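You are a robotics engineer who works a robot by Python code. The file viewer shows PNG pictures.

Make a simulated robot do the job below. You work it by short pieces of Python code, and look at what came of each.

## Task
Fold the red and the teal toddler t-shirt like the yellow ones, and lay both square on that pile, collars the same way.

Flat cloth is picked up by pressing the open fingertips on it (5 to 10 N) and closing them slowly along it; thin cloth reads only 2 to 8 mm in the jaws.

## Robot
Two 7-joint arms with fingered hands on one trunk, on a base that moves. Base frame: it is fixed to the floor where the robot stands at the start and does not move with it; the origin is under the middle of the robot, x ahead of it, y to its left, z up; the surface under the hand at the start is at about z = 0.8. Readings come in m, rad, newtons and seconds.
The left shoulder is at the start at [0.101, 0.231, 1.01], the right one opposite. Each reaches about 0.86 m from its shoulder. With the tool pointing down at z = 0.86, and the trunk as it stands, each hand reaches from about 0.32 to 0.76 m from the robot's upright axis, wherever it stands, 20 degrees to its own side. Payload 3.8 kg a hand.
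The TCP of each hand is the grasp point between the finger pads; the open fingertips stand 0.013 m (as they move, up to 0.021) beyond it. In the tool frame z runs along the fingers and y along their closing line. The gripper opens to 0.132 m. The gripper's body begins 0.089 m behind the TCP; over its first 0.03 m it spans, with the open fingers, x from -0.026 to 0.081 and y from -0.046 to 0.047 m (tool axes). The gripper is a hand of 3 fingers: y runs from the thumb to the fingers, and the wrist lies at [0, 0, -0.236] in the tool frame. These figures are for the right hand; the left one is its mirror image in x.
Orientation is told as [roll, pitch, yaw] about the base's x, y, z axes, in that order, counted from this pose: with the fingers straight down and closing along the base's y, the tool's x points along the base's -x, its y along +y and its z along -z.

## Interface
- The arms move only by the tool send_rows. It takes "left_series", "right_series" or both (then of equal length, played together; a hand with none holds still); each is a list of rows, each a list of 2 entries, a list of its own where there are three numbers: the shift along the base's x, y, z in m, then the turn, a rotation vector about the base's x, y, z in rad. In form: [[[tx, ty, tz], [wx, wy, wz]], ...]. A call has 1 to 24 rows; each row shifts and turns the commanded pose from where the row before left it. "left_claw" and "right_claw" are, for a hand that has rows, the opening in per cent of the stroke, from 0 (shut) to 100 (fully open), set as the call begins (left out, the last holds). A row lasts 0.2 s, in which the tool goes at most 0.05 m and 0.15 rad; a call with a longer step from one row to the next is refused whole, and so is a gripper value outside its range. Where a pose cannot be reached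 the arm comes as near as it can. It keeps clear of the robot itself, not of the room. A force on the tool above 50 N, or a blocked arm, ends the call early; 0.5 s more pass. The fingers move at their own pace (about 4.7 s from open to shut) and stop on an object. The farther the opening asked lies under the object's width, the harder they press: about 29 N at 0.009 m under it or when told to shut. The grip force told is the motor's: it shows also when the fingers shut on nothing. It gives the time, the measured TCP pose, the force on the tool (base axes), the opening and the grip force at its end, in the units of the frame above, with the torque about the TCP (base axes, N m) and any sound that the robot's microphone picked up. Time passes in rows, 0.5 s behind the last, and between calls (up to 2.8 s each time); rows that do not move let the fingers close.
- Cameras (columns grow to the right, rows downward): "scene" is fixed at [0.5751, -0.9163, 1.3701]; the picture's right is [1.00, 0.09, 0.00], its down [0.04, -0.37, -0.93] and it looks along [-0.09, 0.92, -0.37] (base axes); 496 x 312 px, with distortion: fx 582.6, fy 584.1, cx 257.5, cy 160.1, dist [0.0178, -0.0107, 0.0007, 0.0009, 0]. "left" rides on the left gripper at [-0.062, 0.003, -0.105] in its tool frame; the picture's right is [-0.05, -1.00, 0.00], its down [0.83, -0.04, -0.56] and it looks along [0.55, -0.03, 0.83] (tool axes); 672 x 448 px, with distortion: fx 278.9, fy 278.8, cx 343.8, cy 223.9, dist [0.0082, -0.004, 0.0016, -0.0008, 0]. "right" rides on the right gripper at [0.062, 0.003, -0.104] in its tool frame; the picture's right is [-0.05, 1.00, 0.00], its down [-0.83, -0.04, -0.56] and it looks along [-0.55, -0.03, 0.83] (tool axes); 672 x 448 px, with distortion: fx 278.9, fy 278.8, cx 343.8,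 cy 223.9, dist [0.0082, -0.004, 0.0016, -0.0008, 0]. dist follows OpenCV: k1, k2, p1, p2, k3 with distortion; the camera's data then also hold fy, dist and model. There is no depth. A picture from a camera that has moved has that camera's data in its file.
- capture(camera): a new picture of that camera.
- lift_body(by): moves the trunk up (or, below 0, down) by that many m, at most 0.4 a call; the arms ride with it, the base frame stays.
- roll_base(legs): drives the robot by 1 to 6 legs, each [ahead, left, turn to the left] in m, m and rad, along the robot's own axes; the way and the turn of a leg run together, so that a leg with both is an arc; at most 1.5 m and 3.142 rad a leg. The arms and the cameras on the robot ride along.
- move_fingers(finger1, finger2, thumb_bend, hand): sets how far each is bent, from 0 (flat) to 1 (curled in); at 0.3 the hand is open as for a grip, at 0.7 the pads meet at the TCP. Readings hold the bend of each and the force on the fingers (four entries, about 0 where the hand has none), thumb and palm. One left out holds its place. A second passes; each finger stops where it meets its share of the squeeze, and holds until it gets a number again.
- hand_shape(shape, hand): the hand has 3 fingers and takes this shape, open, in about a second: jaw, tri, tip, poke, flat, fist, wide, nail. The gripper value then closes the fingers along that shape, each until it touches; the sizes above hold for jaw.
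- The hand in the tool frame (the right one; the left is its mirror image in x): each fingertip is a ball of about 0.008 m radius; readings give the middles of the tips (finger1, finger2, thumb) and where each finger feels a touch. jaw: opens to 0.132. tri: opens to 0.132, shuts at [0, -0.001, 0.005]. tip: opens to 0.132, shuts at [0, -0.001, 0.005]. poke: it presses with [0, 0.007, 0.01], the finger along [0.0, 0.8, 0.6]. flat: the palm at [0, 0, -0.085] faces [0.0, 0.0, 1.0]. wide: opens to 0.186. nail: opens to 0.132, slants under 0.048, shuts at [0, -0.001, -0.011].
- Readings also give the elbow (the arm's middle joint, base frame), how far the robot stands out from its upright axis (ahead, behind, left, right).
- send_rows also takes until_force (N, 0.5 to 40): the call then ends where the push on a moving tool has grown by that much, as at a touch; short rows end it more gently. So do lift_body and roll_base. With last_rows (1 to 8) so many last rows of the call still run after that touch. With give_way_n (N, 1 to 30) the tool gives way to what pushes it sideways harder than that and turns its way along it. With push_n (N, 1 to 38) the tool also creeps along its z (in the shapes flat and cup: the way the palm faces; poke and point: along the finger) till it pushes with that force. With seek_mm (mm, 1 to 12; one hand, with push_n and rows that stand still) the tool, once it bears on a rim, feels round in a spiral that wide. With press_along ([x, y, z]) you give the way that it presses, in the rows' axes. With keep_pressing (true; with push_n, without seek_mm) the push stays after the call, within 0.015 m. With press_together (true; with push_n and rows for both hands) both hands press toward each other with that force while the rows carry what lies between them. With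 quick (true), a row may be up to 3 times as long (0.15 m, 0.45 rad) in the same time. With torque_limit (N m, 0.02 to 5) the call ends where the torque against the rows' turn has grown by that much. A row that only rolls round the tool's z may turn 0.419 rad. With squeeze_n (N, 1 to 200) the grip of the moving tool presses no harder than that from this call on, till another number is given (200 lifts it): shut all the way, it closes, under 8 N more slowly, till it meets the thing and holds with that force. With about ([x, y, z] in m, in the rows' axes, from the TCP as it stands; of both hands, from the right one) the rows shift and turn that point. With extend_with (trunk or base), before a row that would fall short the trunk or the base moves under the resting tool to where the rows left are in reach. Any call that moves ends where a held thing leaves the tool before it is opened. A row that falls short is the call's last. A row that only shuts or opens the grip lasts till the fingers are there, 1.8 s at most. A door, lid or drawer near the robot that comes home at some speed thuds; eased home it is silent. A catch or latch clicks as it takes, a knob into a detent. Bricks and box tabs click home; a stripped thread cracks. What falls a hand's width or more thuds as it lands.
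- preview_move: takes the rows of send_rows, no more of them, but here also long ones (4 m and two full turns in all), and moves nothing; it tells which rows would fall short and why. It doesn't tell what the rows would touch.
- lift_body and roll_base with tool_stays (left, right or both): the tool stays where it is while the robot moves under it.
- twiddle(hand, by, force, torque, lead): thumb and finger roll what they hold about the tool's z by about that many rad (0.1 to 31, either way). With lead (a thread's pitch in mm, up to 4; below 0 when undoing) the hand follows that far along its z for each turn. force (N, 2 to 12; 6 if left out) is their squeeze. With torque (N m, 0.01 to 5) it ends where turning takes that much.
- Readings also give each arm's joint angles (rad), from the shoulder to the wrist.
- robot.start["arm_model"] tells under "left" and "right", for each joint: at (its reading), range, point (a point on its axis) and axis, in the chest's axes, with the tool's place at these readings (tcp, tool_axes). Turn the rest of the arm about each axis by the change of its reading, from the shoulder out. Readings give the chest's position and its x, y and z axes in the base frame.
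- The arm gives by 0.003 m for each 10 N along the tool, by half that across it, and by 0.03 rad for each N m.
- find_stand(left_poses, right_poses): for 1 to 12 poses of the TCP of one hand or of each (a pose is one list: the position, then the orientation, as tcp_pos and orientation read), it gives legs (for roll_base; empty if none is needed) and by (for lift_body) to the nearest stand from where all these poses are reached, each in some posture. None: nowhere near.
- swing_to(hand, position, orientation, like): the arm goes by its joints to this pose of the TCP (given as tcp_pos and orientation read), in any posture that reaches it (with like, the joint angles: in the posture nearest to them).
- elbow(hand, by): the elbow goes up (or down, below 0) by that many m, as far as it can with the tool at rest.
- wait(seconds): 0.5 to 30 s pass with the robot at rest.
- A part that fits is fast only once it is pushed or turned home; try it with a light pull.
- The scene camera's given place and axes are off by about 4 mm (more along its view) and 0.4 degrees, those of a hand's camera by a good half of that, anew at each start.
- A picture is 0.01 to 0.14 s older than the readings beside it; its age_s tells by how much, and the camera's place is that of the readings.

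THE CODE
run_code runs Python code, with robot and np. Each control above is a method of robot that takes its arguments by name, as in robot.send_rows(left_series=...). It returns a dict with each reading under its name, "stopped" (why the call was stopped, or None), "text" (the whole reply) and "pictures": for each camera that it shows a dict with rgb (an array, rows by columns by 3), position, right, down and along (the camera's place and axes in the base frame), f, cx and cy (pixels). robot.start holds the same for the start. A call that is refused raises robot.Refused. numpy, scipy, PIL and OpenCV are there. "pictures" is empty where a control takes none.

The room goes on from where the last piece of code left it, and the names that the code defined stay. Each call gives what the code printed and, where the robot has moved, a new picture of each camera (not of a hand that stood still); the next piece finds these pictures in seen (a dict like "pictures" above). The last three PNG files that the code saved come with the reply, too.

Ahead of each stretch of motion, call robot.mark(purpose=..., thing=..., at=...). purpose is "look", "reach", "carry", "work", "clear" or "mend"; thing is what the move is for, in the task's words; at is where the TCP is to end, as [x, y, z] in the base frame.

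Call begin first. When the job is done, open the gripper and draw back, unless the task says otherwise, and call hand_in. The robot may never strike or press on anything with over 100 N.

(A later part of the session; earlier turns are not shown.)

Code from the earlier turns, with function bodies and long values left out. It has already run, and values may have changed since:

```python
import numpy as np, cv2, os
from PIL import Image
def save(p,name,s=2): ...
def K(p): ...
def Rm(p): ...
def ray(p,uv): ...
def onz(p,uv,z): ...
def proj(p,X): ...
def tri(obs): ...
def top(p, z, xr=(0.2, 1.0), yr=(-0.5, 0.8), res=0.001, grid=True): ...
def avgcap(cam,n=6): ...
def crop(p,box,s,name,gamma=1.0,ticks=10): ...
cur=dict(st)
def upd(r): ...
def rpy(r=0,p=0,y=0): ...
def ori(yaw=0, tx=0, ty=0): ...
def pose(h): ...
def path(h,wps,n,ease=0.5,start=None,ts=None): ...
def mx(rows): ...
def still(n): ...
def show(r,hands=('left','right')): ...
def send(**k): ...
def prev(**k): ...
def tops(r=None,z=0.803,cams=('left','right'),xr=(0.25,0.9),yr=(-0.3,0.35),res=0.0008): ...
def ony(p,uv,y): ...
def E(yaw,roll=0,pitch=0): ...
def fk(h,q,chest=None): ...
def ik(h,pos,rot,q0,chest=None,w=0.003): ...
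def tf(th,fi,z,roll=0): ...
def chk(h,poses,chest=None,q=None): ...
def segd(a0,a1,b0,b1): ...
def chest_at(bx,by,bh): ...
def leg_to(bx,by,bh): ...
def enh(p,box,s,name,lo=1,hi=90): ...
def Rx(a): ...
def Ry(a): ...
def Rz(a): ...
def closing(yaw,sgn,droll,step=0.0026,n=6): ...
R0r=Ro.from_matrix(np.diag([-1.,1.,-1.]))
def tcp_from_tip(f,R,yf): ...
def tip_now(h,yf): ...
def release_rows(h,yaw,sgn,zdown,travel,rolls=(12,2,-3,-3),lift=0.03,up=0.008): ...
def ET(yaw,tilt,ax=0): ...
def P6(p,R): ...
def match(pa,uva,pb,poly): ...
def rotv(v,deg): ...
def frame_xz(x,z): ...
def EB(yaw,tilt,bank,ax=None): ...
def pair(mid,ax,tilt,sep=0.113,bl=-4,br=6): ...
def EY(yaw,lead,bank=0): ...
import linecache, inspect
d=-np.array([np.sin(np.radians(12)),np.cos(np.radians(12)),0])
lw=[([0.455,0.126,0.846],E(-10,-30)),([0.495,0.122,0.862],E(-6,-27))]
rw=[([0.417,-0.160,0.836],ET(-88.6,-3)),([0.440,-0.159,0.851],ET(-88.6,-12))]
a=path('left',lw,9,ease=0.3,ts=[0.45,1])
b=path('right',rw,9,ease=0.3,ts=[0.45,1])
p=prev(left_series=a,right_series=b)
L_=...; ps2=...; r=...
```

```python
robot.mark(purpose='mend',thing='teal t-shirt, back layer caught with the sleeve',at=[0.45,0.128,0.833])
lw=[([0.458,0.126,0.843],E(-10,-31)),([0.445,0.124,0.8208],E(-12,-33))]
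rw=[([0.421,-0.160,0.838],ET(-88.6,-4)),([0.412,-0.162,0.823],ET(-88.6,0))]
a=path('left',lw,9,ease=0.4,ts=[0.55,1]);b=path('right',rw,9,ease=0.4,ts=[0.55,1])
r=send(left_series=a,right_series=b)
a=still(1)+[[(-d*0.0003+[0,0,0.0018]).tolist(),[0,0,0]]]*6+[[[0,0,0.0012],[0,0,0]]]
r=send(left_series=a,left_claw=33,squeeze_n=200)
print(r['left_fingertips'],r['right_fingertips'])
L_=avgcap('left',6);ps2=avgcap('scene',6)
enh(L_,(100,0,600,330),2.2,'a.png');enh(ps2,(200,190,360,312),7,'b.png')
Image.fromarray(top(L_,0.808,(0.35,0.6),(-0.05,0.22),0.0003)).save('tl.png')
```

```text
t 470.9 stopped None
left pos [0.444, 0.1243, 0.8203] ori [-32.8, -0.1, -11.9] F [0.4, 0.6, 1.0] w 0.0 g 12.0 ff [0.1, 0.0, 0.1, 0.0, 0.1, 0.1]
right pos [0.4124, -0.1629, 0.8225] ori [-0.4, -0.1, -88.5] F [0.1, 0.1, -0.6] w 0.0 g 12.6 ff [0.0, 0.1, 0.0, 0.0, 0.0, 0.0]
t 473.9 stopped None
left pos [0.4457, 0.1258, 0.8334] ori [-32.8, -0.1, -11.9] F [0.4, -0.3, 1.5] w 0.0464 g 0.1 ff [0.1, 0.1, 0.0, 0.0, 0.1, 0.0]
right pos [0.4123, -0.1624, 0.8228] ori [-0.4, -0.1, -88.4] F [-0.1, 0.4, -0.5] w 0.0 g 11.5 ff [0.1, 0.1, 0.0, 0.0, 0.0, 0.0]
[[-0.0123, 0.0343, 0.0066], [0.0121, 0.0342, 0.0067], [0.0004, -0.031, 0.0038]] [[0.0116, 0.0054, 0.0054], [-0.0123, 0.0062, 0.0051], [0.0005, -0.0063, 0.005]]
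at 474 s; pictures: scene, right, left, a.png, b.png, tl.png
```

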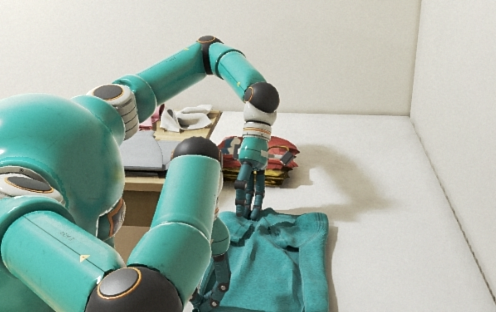

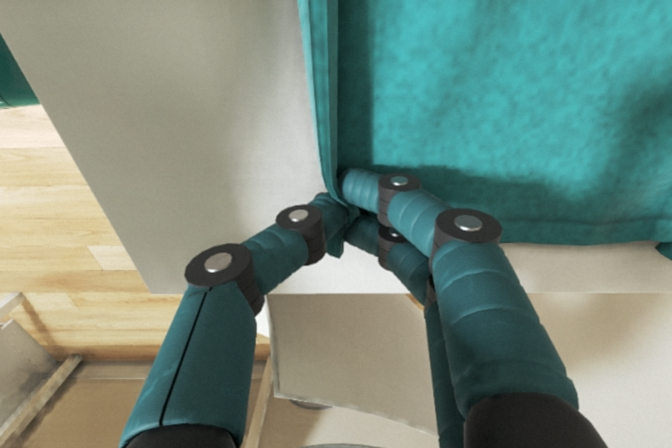

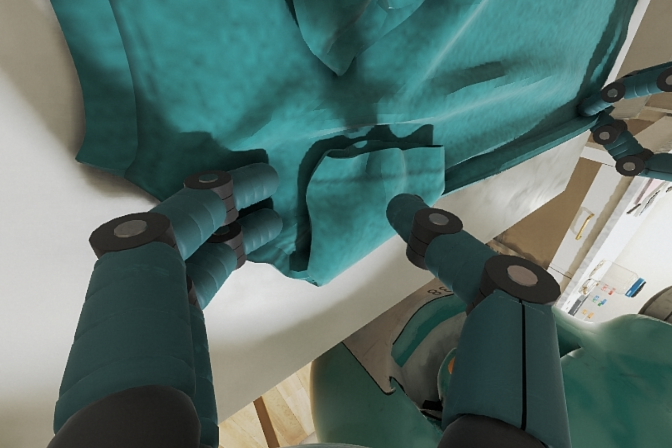

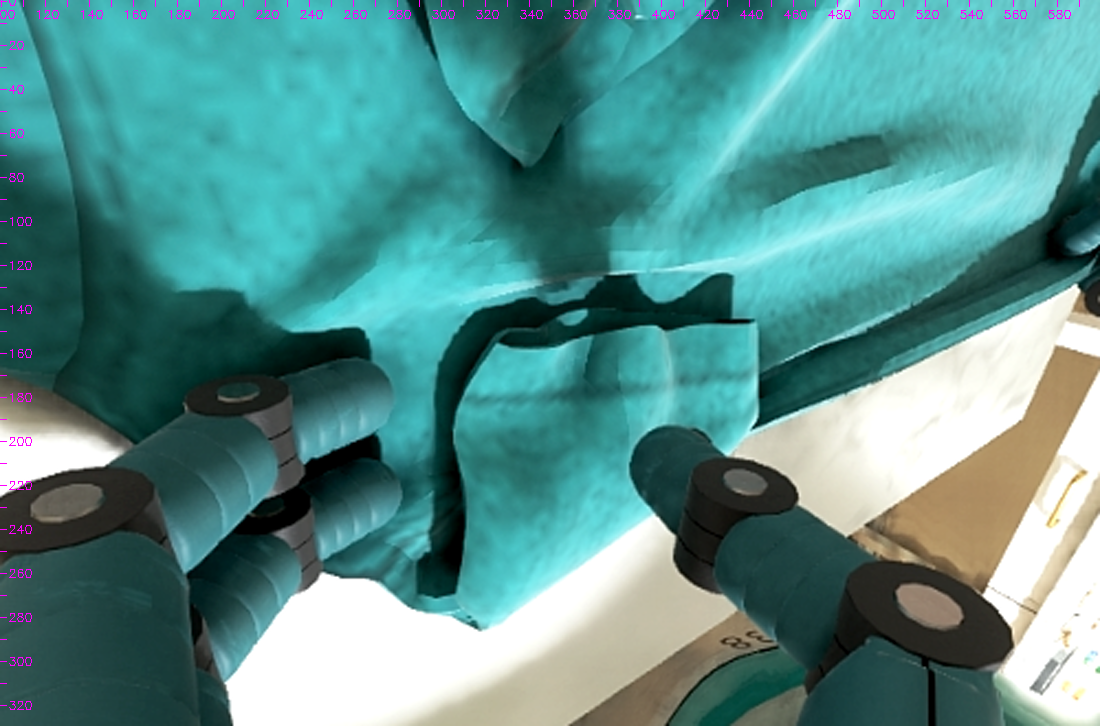

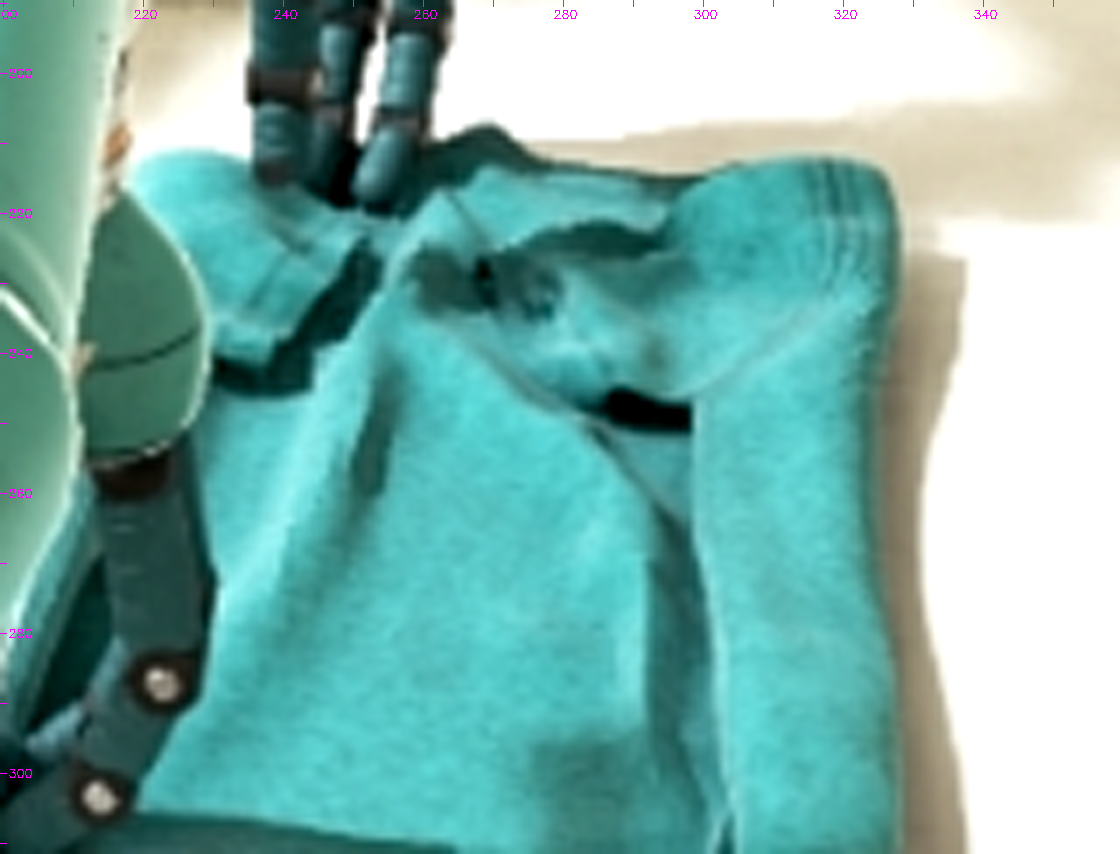

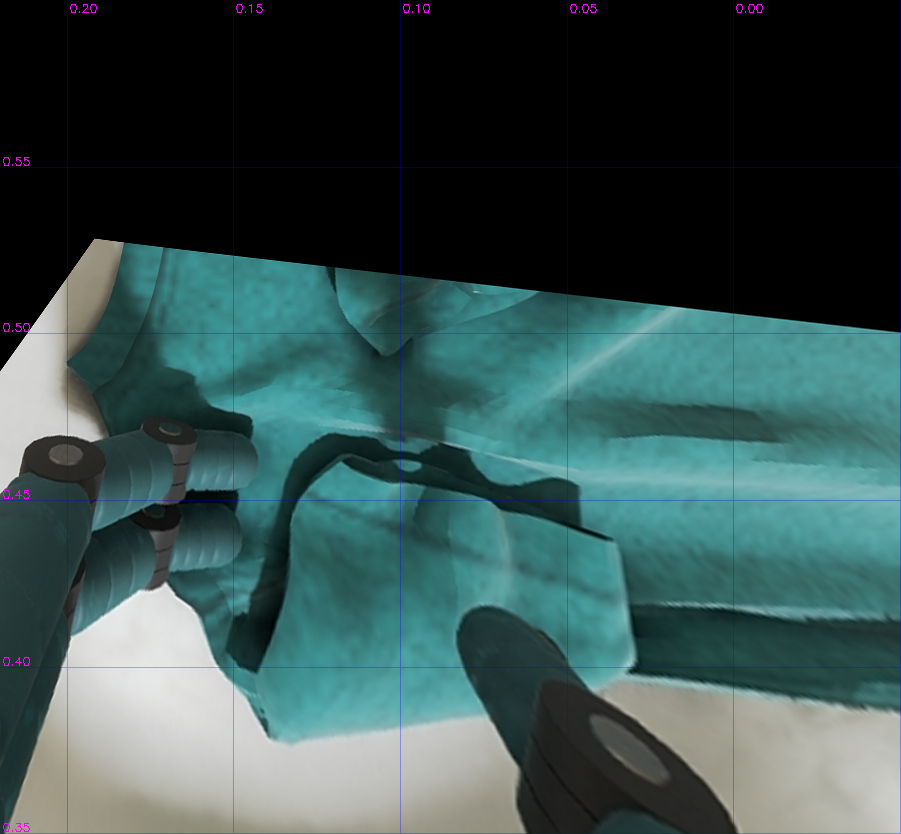

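```python
print(tri([(L_,(327,150)),(ps2,(251,223.5))]))
print(tri([(L_,(443,145)),(ps2,(238,239))]))
print(match(L_,(305,192),ps2,[(224,211),(236,214),(243,219),(251,224)]))
print(match(L_,(310,240),ps2,[(224,211),(236,214),(243,219),(251,224)]))
print('neck',tri([(L_,(76,160)),(ps2,(269.5,207.5))]))
p,R=pose('left'); 
from numpy import array
print(R0r)
for t in cur['left_fingertips']: print(np.round(p+(R*R0r).apply(t),4) if hasattr(R0r,'apply') else np.round(p+R.apply(R0r@np.array(t)),4))
# shadow of finger1 tip, for the light's direction
print(onz(L_,(267,149),0.805), onz(L_,(296,180),0.805), onz(L_,(296,240),0.805))
```

```text
(array([0.46517407, 0.11911228, 0.81346696]), [array([0.8, 3.3]), array([0.7, 0.3])])
(array([0.44612637, 0.0482053 , 0.8180954 ]), [array([-0.1, -0.7]), array([-0.2, -0.1])])
(np.float64(0.2), array([0.45058794, 0.13386693, 0.81267144]), array([245.25641026, 220.41025641]))
(np.float64(0.0), array([0.43110938, 0.14081356, 0.82251564]), array([236.17948718, 214.12820513]))
neck (array([0.49378116, 0.19877013, 0.81226545]), [array([-3.2, -5.2]), array([-0.7, -0.2])])
Rotation.from_matrix(array([[-1.,  0.,  0.],
                            [ 0.,  1.,  0.],
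                            [ 0.,  0., -1.]]))
[0.463  0.148  0.8093]
[0.4391 0.1529 0.8092]
[0.4395 0.0984 0.847 ]
[0.47301966 0.14286371 0.805     ] [0.45390976 0.13410582 0.805     ] [0.41967386 0.14302497 0.805     ]
at 474 s; pictures: none, as the robot has not moved
```

```python
robot.mark(purpose='reach',thing='teal t-shirt, near sleeve',at=[0.434,0.106,0.831])
a=path('left',[([0.4445,0.1265,0.839],E(-12,-33)),([0.436,0.122,0.8388],E(-12,-33)),([0.433,0.107,0.8385],E(-12,-33))],7,ease=0.2,ts=[0.25,0.55,1])
r=send(left_series=a)
L1=avgcap('left',4)
a=[[[0,0,-0.0014],[0,0,0]]]*6+still(4)
r=send(left_series=a,left_claw=0,squeeze_n=12)
print(r['left_fingertips'],r.get('left_touch'))
L_=avgcap('left',6);ps2=avgcap('scene',6)
enh(L1,(200,60,470,320),3,'c.png');enh(L_,(200,60,470,320),3,'a.png');enh(ps2,(200,190,360,312),7,'b.png')
```

```text
t 475.8 stopped None
left pos [0.4329, 0.1065, 0.8376] ori [-33.2, 0.2, -12.2] F [0.2, 0.7, 0.4] w 0.0421 g 0.1 ff [0.1, 0.0, 0.0, 0.0, 0.1, 0.0]
right pos [0.4123, -0.1625, 0.8227] ori [-0.4, -0.1, -88.4] F [0.0, 0.0, -0.5] w 0.0 g 12.1 ff [0.0, 0.0, 0.0, 0.1, 0.1, 0.0]
t 478.1 stopped None
left pos [0.4329, 0.1065, 0.8296] ori [-33.2, 0.2, -12.1] F [0.1, 0.6, 0.5] w 0.0 g 12.4 ff [0.0, 0.0, 0.2, 0.0, 0.0, 0.0]
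right pos [0.4123, -0.1625, 0.8227] ori [-0.4, -0.1, -88.4] F [0.0, 0.1, -0.5] w 0.0 g 12.6 ff [0.1, 0.0, 0.0, 0.1, 0.1, 0.1]
[[-0.0116, 0.0009, 0.0063], [0.0113, 0.0001, 0.0046], [-0.0007, -0.0031, 0.0041]] None
at 478 s; pictures: scene, left, c.png, a.png, b.png
```

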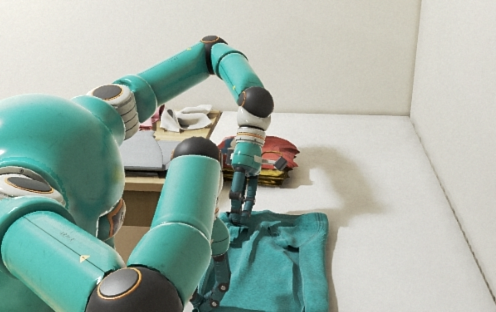

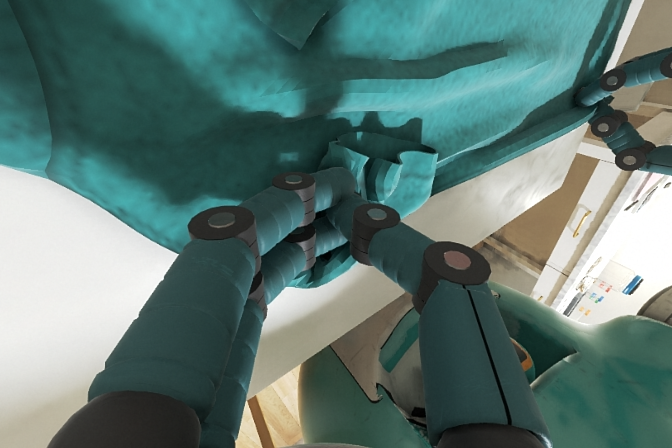

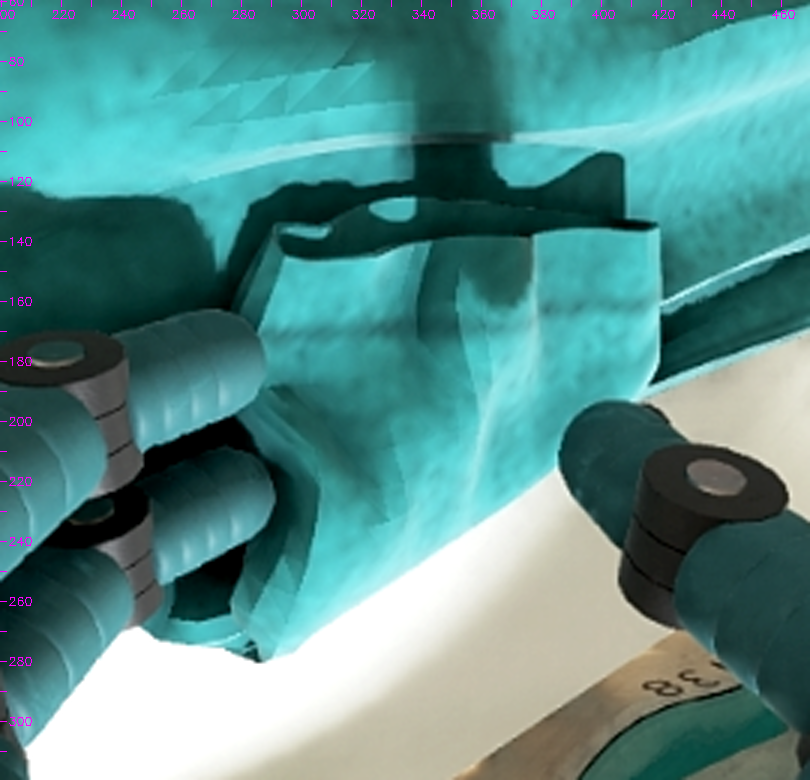

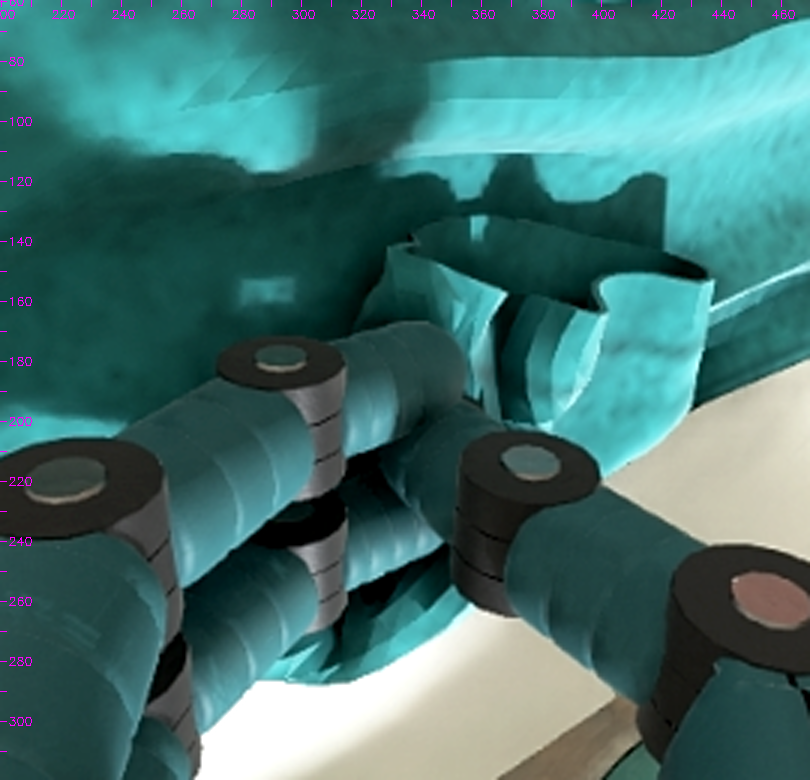

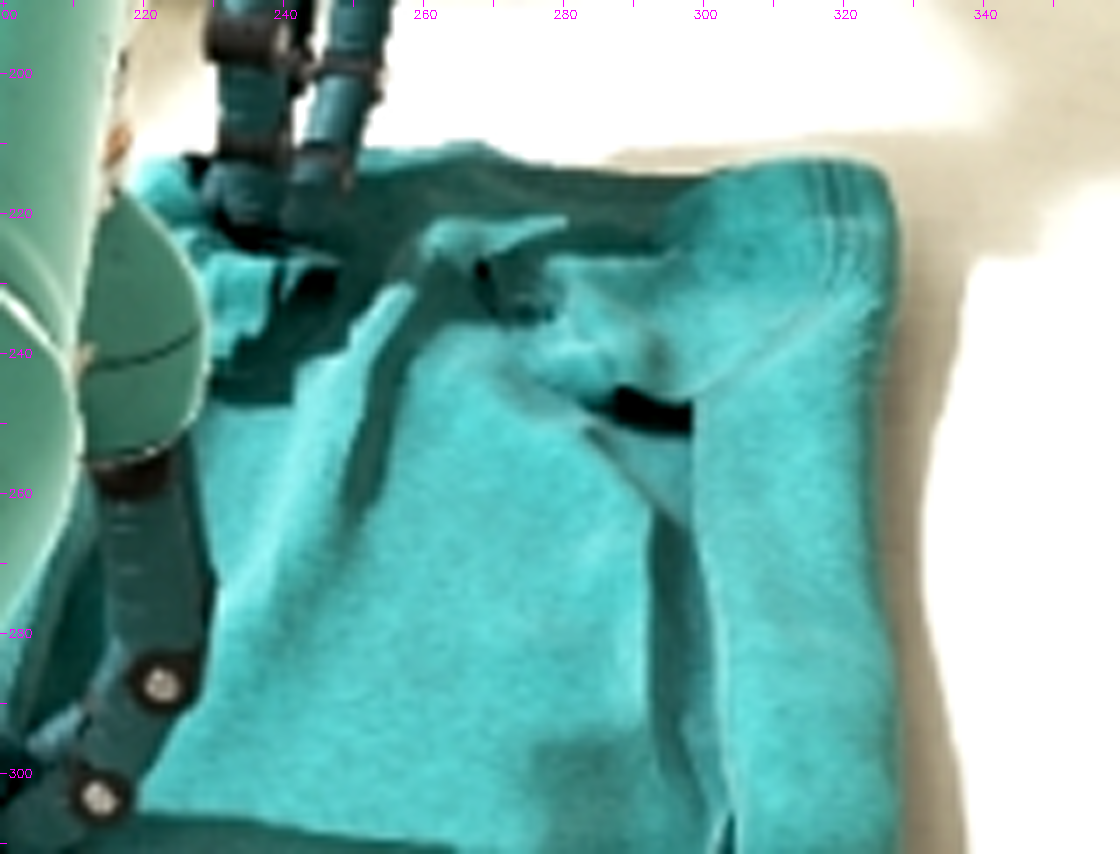

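```python
L_=avgcap('left',12);ps2=avgcap('scene',16);R_=avgcap('right',6)
enh(L_,(300,110,460,270),7,'a.png');enh(ps2,(212,200,268,252),20,'b.png')
crop(R_,(200,0,560,160),3,'c.png')
print(proj(R_,[0.44,0.07,0.82]))
```

```text
[[-10000. -10000.]]
at 478 s; pictures: a.png, b.png, c.png
```

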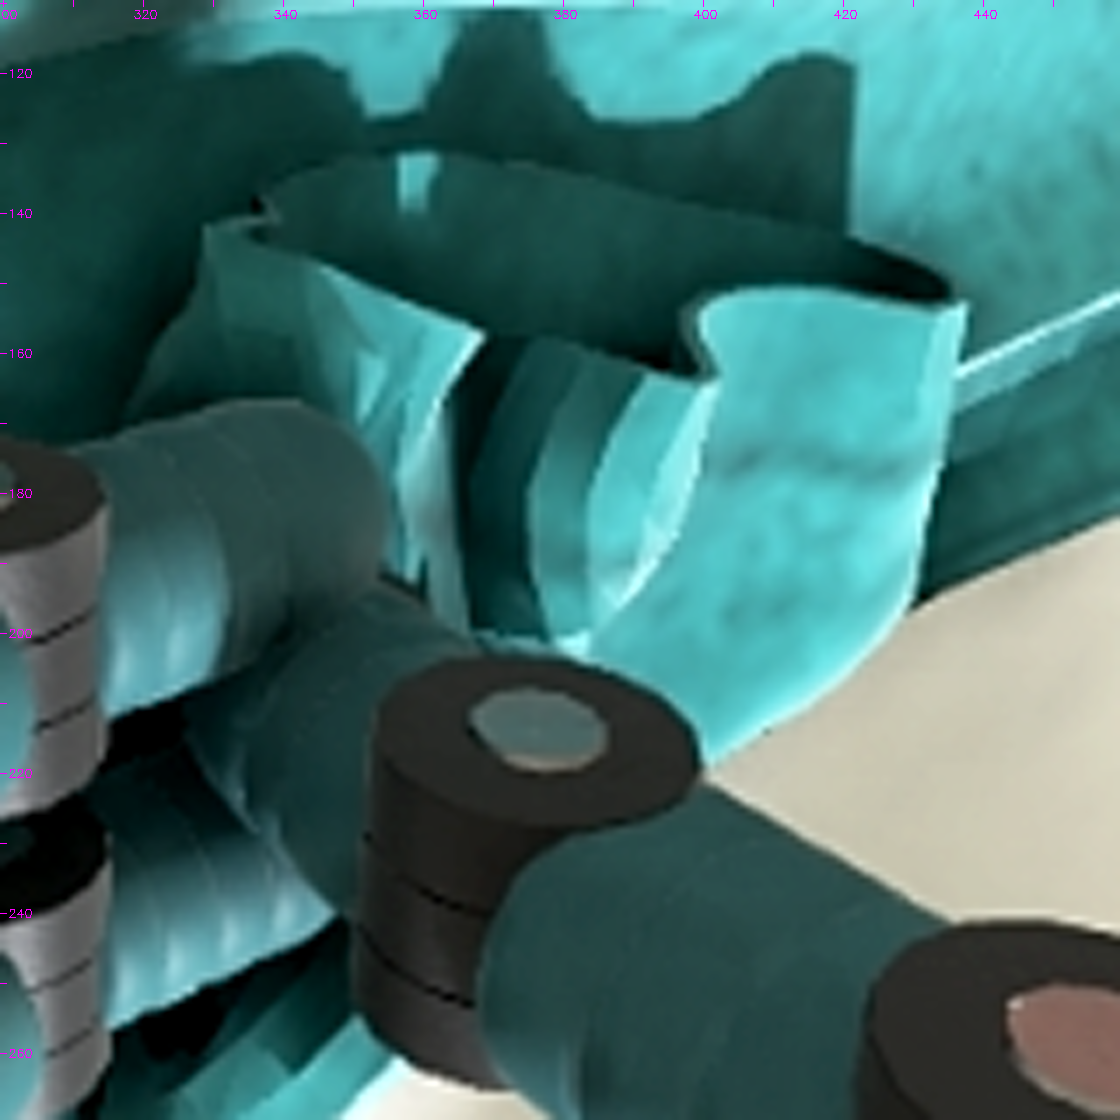

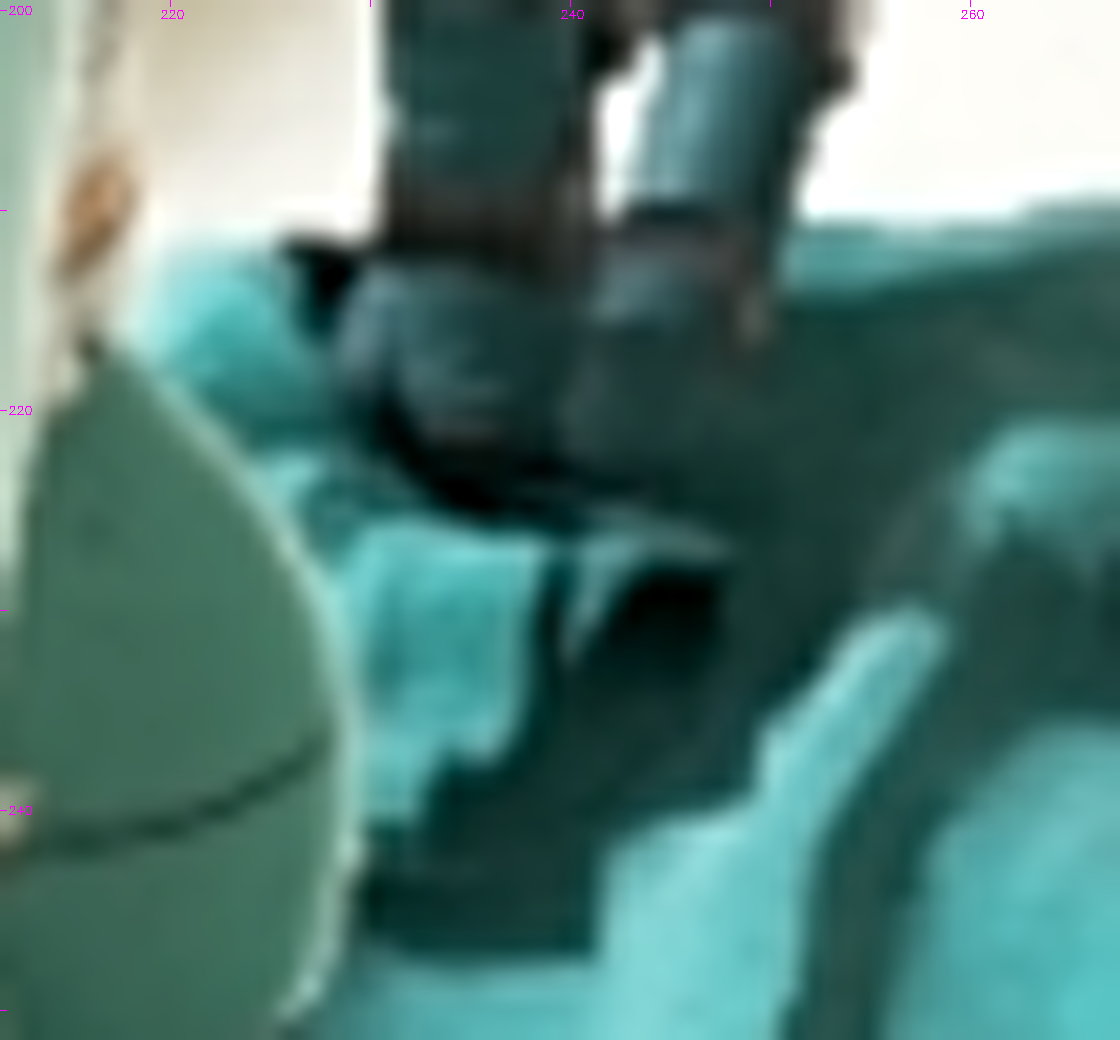

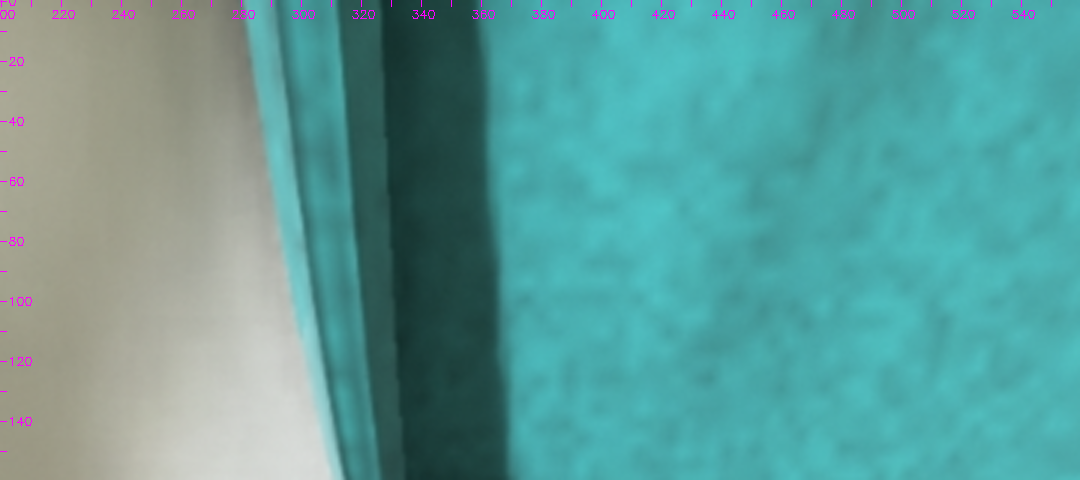

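```python
for a_,b_ in [((329,142),(247.5,227)),((368,157),(242,226)),((401,163),(238.5,226.5)),((400,153),(236,237)),((437,153),(232,241)),((380,158),(240,232))]:
    X,e=tri([(L_,a_),(ps2,b_)]);print(a_,X.round(4),e)
for t in cur['left_fingertips']: print(np.round(pose('left')[0]+(pose('left')[1]*R0r).apply(t),4))
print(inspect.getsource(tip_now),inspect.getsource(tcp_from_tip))
```

```text
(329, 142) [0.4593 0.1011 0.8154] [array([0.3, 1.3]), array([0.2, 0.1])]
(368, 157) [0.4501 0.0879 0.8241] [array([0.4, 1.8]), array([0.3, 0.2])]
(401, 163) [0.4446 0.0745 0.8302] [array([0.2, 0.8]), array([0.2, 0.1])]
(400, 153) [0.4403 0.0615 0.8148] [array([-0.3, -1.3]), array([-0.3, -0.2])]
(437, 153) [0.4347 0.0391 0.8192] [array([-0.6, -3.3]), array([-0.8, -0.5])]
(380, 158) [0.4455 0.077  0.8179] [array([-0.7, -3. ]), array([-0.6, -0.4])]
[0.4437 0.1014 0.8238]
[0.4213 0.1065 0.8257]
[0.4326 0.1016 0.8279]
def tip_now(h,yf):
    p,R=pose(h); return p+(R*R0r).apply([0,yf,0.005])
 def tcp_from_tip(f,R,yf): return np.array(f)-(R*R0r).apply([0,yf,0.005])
at 478 s; pictures: none, as the robot has not moved
```

```python
robot.mark(purpose='mend',thing='teal t-shirt, near sleeve',at=[0.427,0.079,0.8195])
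f=np.array([0.433,0.106,0.8245])
W=[(tcp_from_tip(f+[0,0.001,0],E(-12,-33),0.015),E(-12,-33)),(tcp_from_tip(f+[0,0.002,-0.001],E(-12,-28),0.028),E(-12,-28)),(tcp_from_tip([0.433,0.108,0.8147],E(-12,0),0.028),E(-12,0))]
chk('left',W)
a=path('left',W,13,ease=0.2,ts=[0.28,0.55,1]);print(mx(a))
p=prev(left_series=a)
if 'every row' in p['text']:
    r=send(left_series=a,left_claw=30,squeeze_n=200)
    print(r['left_fingertips'])
    L_=avgcap('left',6);ps2=avgcap('scene',10)
    enh(L_,(240,90,460,290),5,'a.png');enh(ps2,(212,200,268,252),16,'b.png')
```

```text
left [0.431 0.097 0.837] q [ 2.18  1.47 -1.47  2.3  -1.04  0.94 -0.67] err 0.0000 sw 0.307 elbow [0.34 0.49 1.07]
left [0.428 0.086 0.841] q [ 2.25  1.4  -1.48  2.31 -1.1   1.   -0.53] err 0.0000 sw 0.305 elbow [0.36 0.48 1.08]
left [0.427 0.081 0.82 ] q [ 2.48  1.02 -1.62  2.25 -1.28  1.3  -0.14] err 0.0000 sw 0.320 elbow [0.42 0.37 1.13]
(np.float64(0.0053), np.float64(0.09))
every row is in reach
left fingertips at the last pose, as now bent (base frame): [[0.439, 0.079, 0.813], [0.415, 0.083, 0.814], [0.426, 0.078, 0.815]]
t 481.1 stopped None
left pos [0.4273, 0.0803, 0.8198] ori [-0.2, -0.1, -12.2] F [0.1, 0.6, 1.2] w 0.0396 g 0.0 ff [0.0, 0.0, 0.0, 0.0, 0.0, 0.1]
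right pos [0.4124, -0.1626, 0.8227] ori [-0.4, -0.1, -88.4] F [0.2, 0.2, -0.4] w 0.0 g 12.0 ff [0.1, 0.0, 0.0, 0.1, 0.0, 0.0]
[[-0.0118, 0.0286, 0.0048], [0.0123, 0.0277, 0.0053], [0.0001, -0.0289, 0.0042]]
at 481 s; pictures: scene, left, a.png, b.png
```

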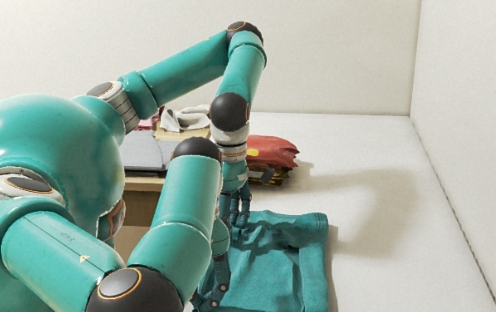

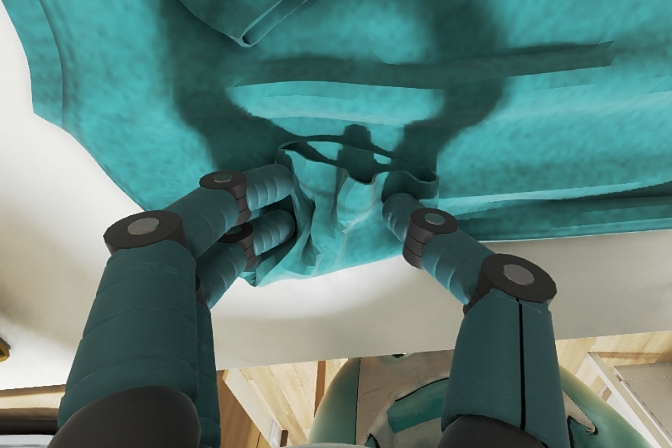

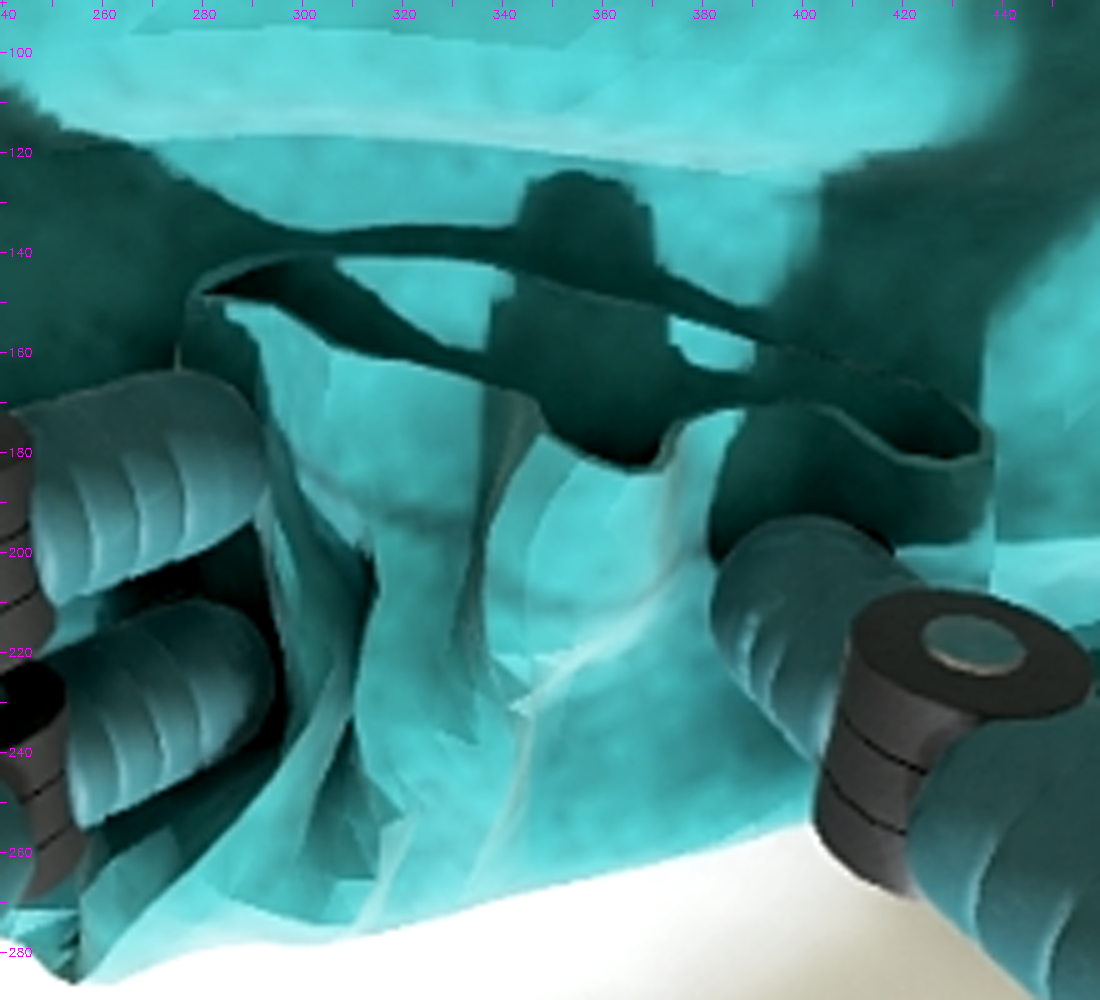

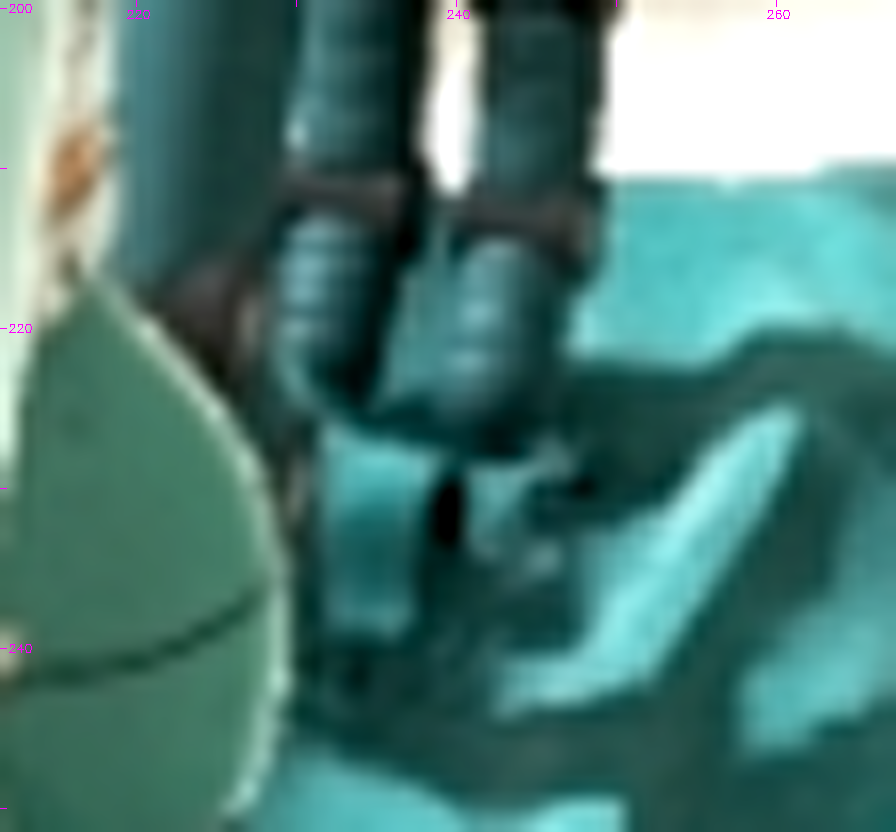

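```python
robot.mark(purpose='reach',thing='teal t-shirt, pinch near sleeve',at=[0.428,0.086,0.8195])
r=send(left_series=closing(-12,1,0,step=0.001),left_claw=0,squeeze_n=12)
print(r['left_fingertips'])
L_=avgcap('left',6)
enh(L_,(240,90,460,290),4,'a.png')
```

```text
t 483.3 stopped None
left pos [0.4282, 0.0866, 0.82] ori [-0.4, 0.0, -12.3] F [0.2, 0.2, 1.8] w 0.0 g 11.9 ff [0.0, 0.0, 0.0, 0.2, 0.0, 0.0]
right pos [0.4123, -0.1625, 0.8227] ori [-0.4, -0.1, -88.4] F [0.0, 0.4, -0.3] w 0.0 g 11.7 ff [0.0, 0.0, 0.1, 0.0, 0.0, 0.0]
[[-0.0117, 0.0081, 0.0069], [0.0116, 0.0078, 0.0071], [-0.0004, -0.0086, 0.0062]]
at 483 s; pictures: scene, left, a.png
```

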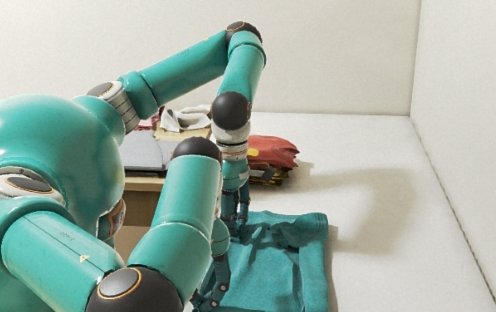

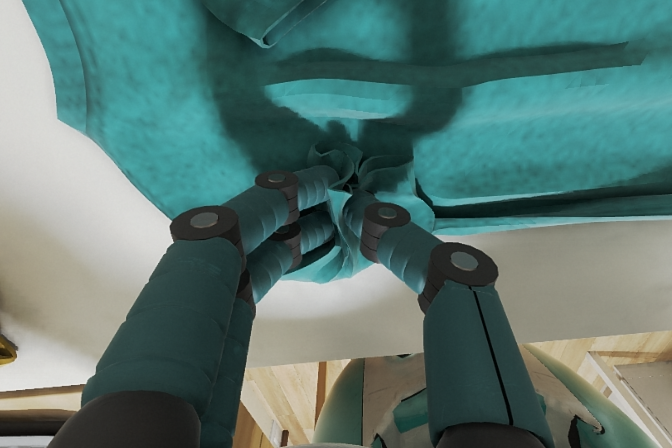

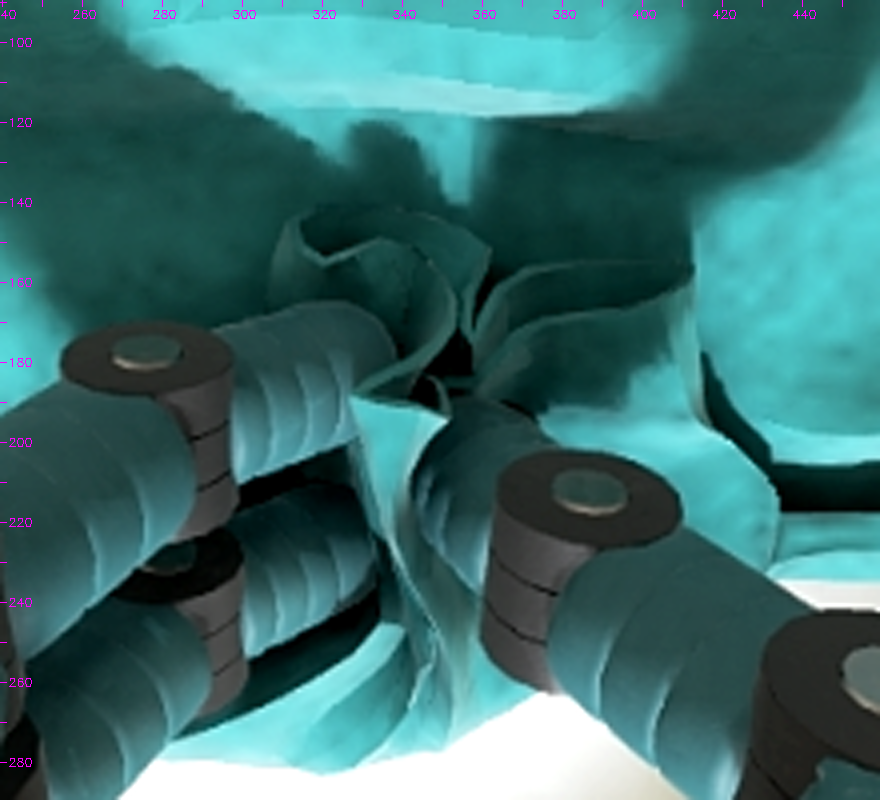

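```python
lw=[([0.437,0.089,0.843],E(-11,-2)),([0.478,0.093,0.860],E(-8,-5))]
rw=[([0.420,-0.161,0.838],ET(-88.6,-4)),([0.441,-0.160,0.851],ET(-88.6,-12))]
a=path('left',lw,9,ease=0.3,ts=[0.45,1]);b=path('right',rw,9,ease=0.3,ts=[0.45,1])
print(mx(a),mx(b));p=prev(left_series=a,right_series=b)
if 'every row' in p['text']:
    robot.mark(purpose='work',thing='teal t-shirt, fold the near side in',at=[0.546,0.095,0.838])
    r=send(left_series=a,right_series=b)
    print(r['left_fingertips'],r['right_fingertips'])
    L_=avgcap('left',6);ps2=avgcap('scene',6);R_=avgcap('right',4)
    enh(L_,(60,0,672,400),2,'a.png');enh(ps2,(200,170,360,312),6,'b.png')
    Image.fromarray(top(R_,0.808,(0.35,0.7),(-0.25,0.0),0.0004)).save('tr.png')
```

```text
(np.float64(0.0103), np.float64(0.017)) (np.float64(0.0055), np.float64(0.032))
every row is in reach
left fingertips at the last pose, as now bent (base frame): [[0.491, 0.099, 0.852], [0.467, 0.102, 0.852], [0.476, 0.084, 0.854]]
right fingertips at the last pose, as now bent (base frame): [[0.445, -0.148, 0.844], [0.446, -0.172, 0.845], [0.434, -0.16, 0.848]]
t 485.5 stopped None
left pos [0.4782, 0.0939, 0.8593] ori [-4.4, 0.0, -7.9] F [0.1, 0.1, 0.4] w 0.0 g 12.5 ff [0.0, 0.1, 0.0, 0.0, 0.0, 0.0]
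right pos [0.4412, -0.1601, 0.8518] ori [-11.8, 0.0, -88.8] F [-0.3, 1.6, -0.9] w 0.0 g 12.5 ff [0.0, 0.0, 0.0, 0.0, 0.1, 0.0]
[[-0.0117, 0.0081, 0.0069], [0.0116, 0.0078, 0.0071], [-0.0004, -0.0086, 0.0062]] [[0.0116, 0.0054, 0.0054], [-0.0123, 0.0062, 0.0051], [0.0005, -0.0063, 0.005]]
at 486 s; pictures: scene, right, left, a.png, b.png, tr.png
```

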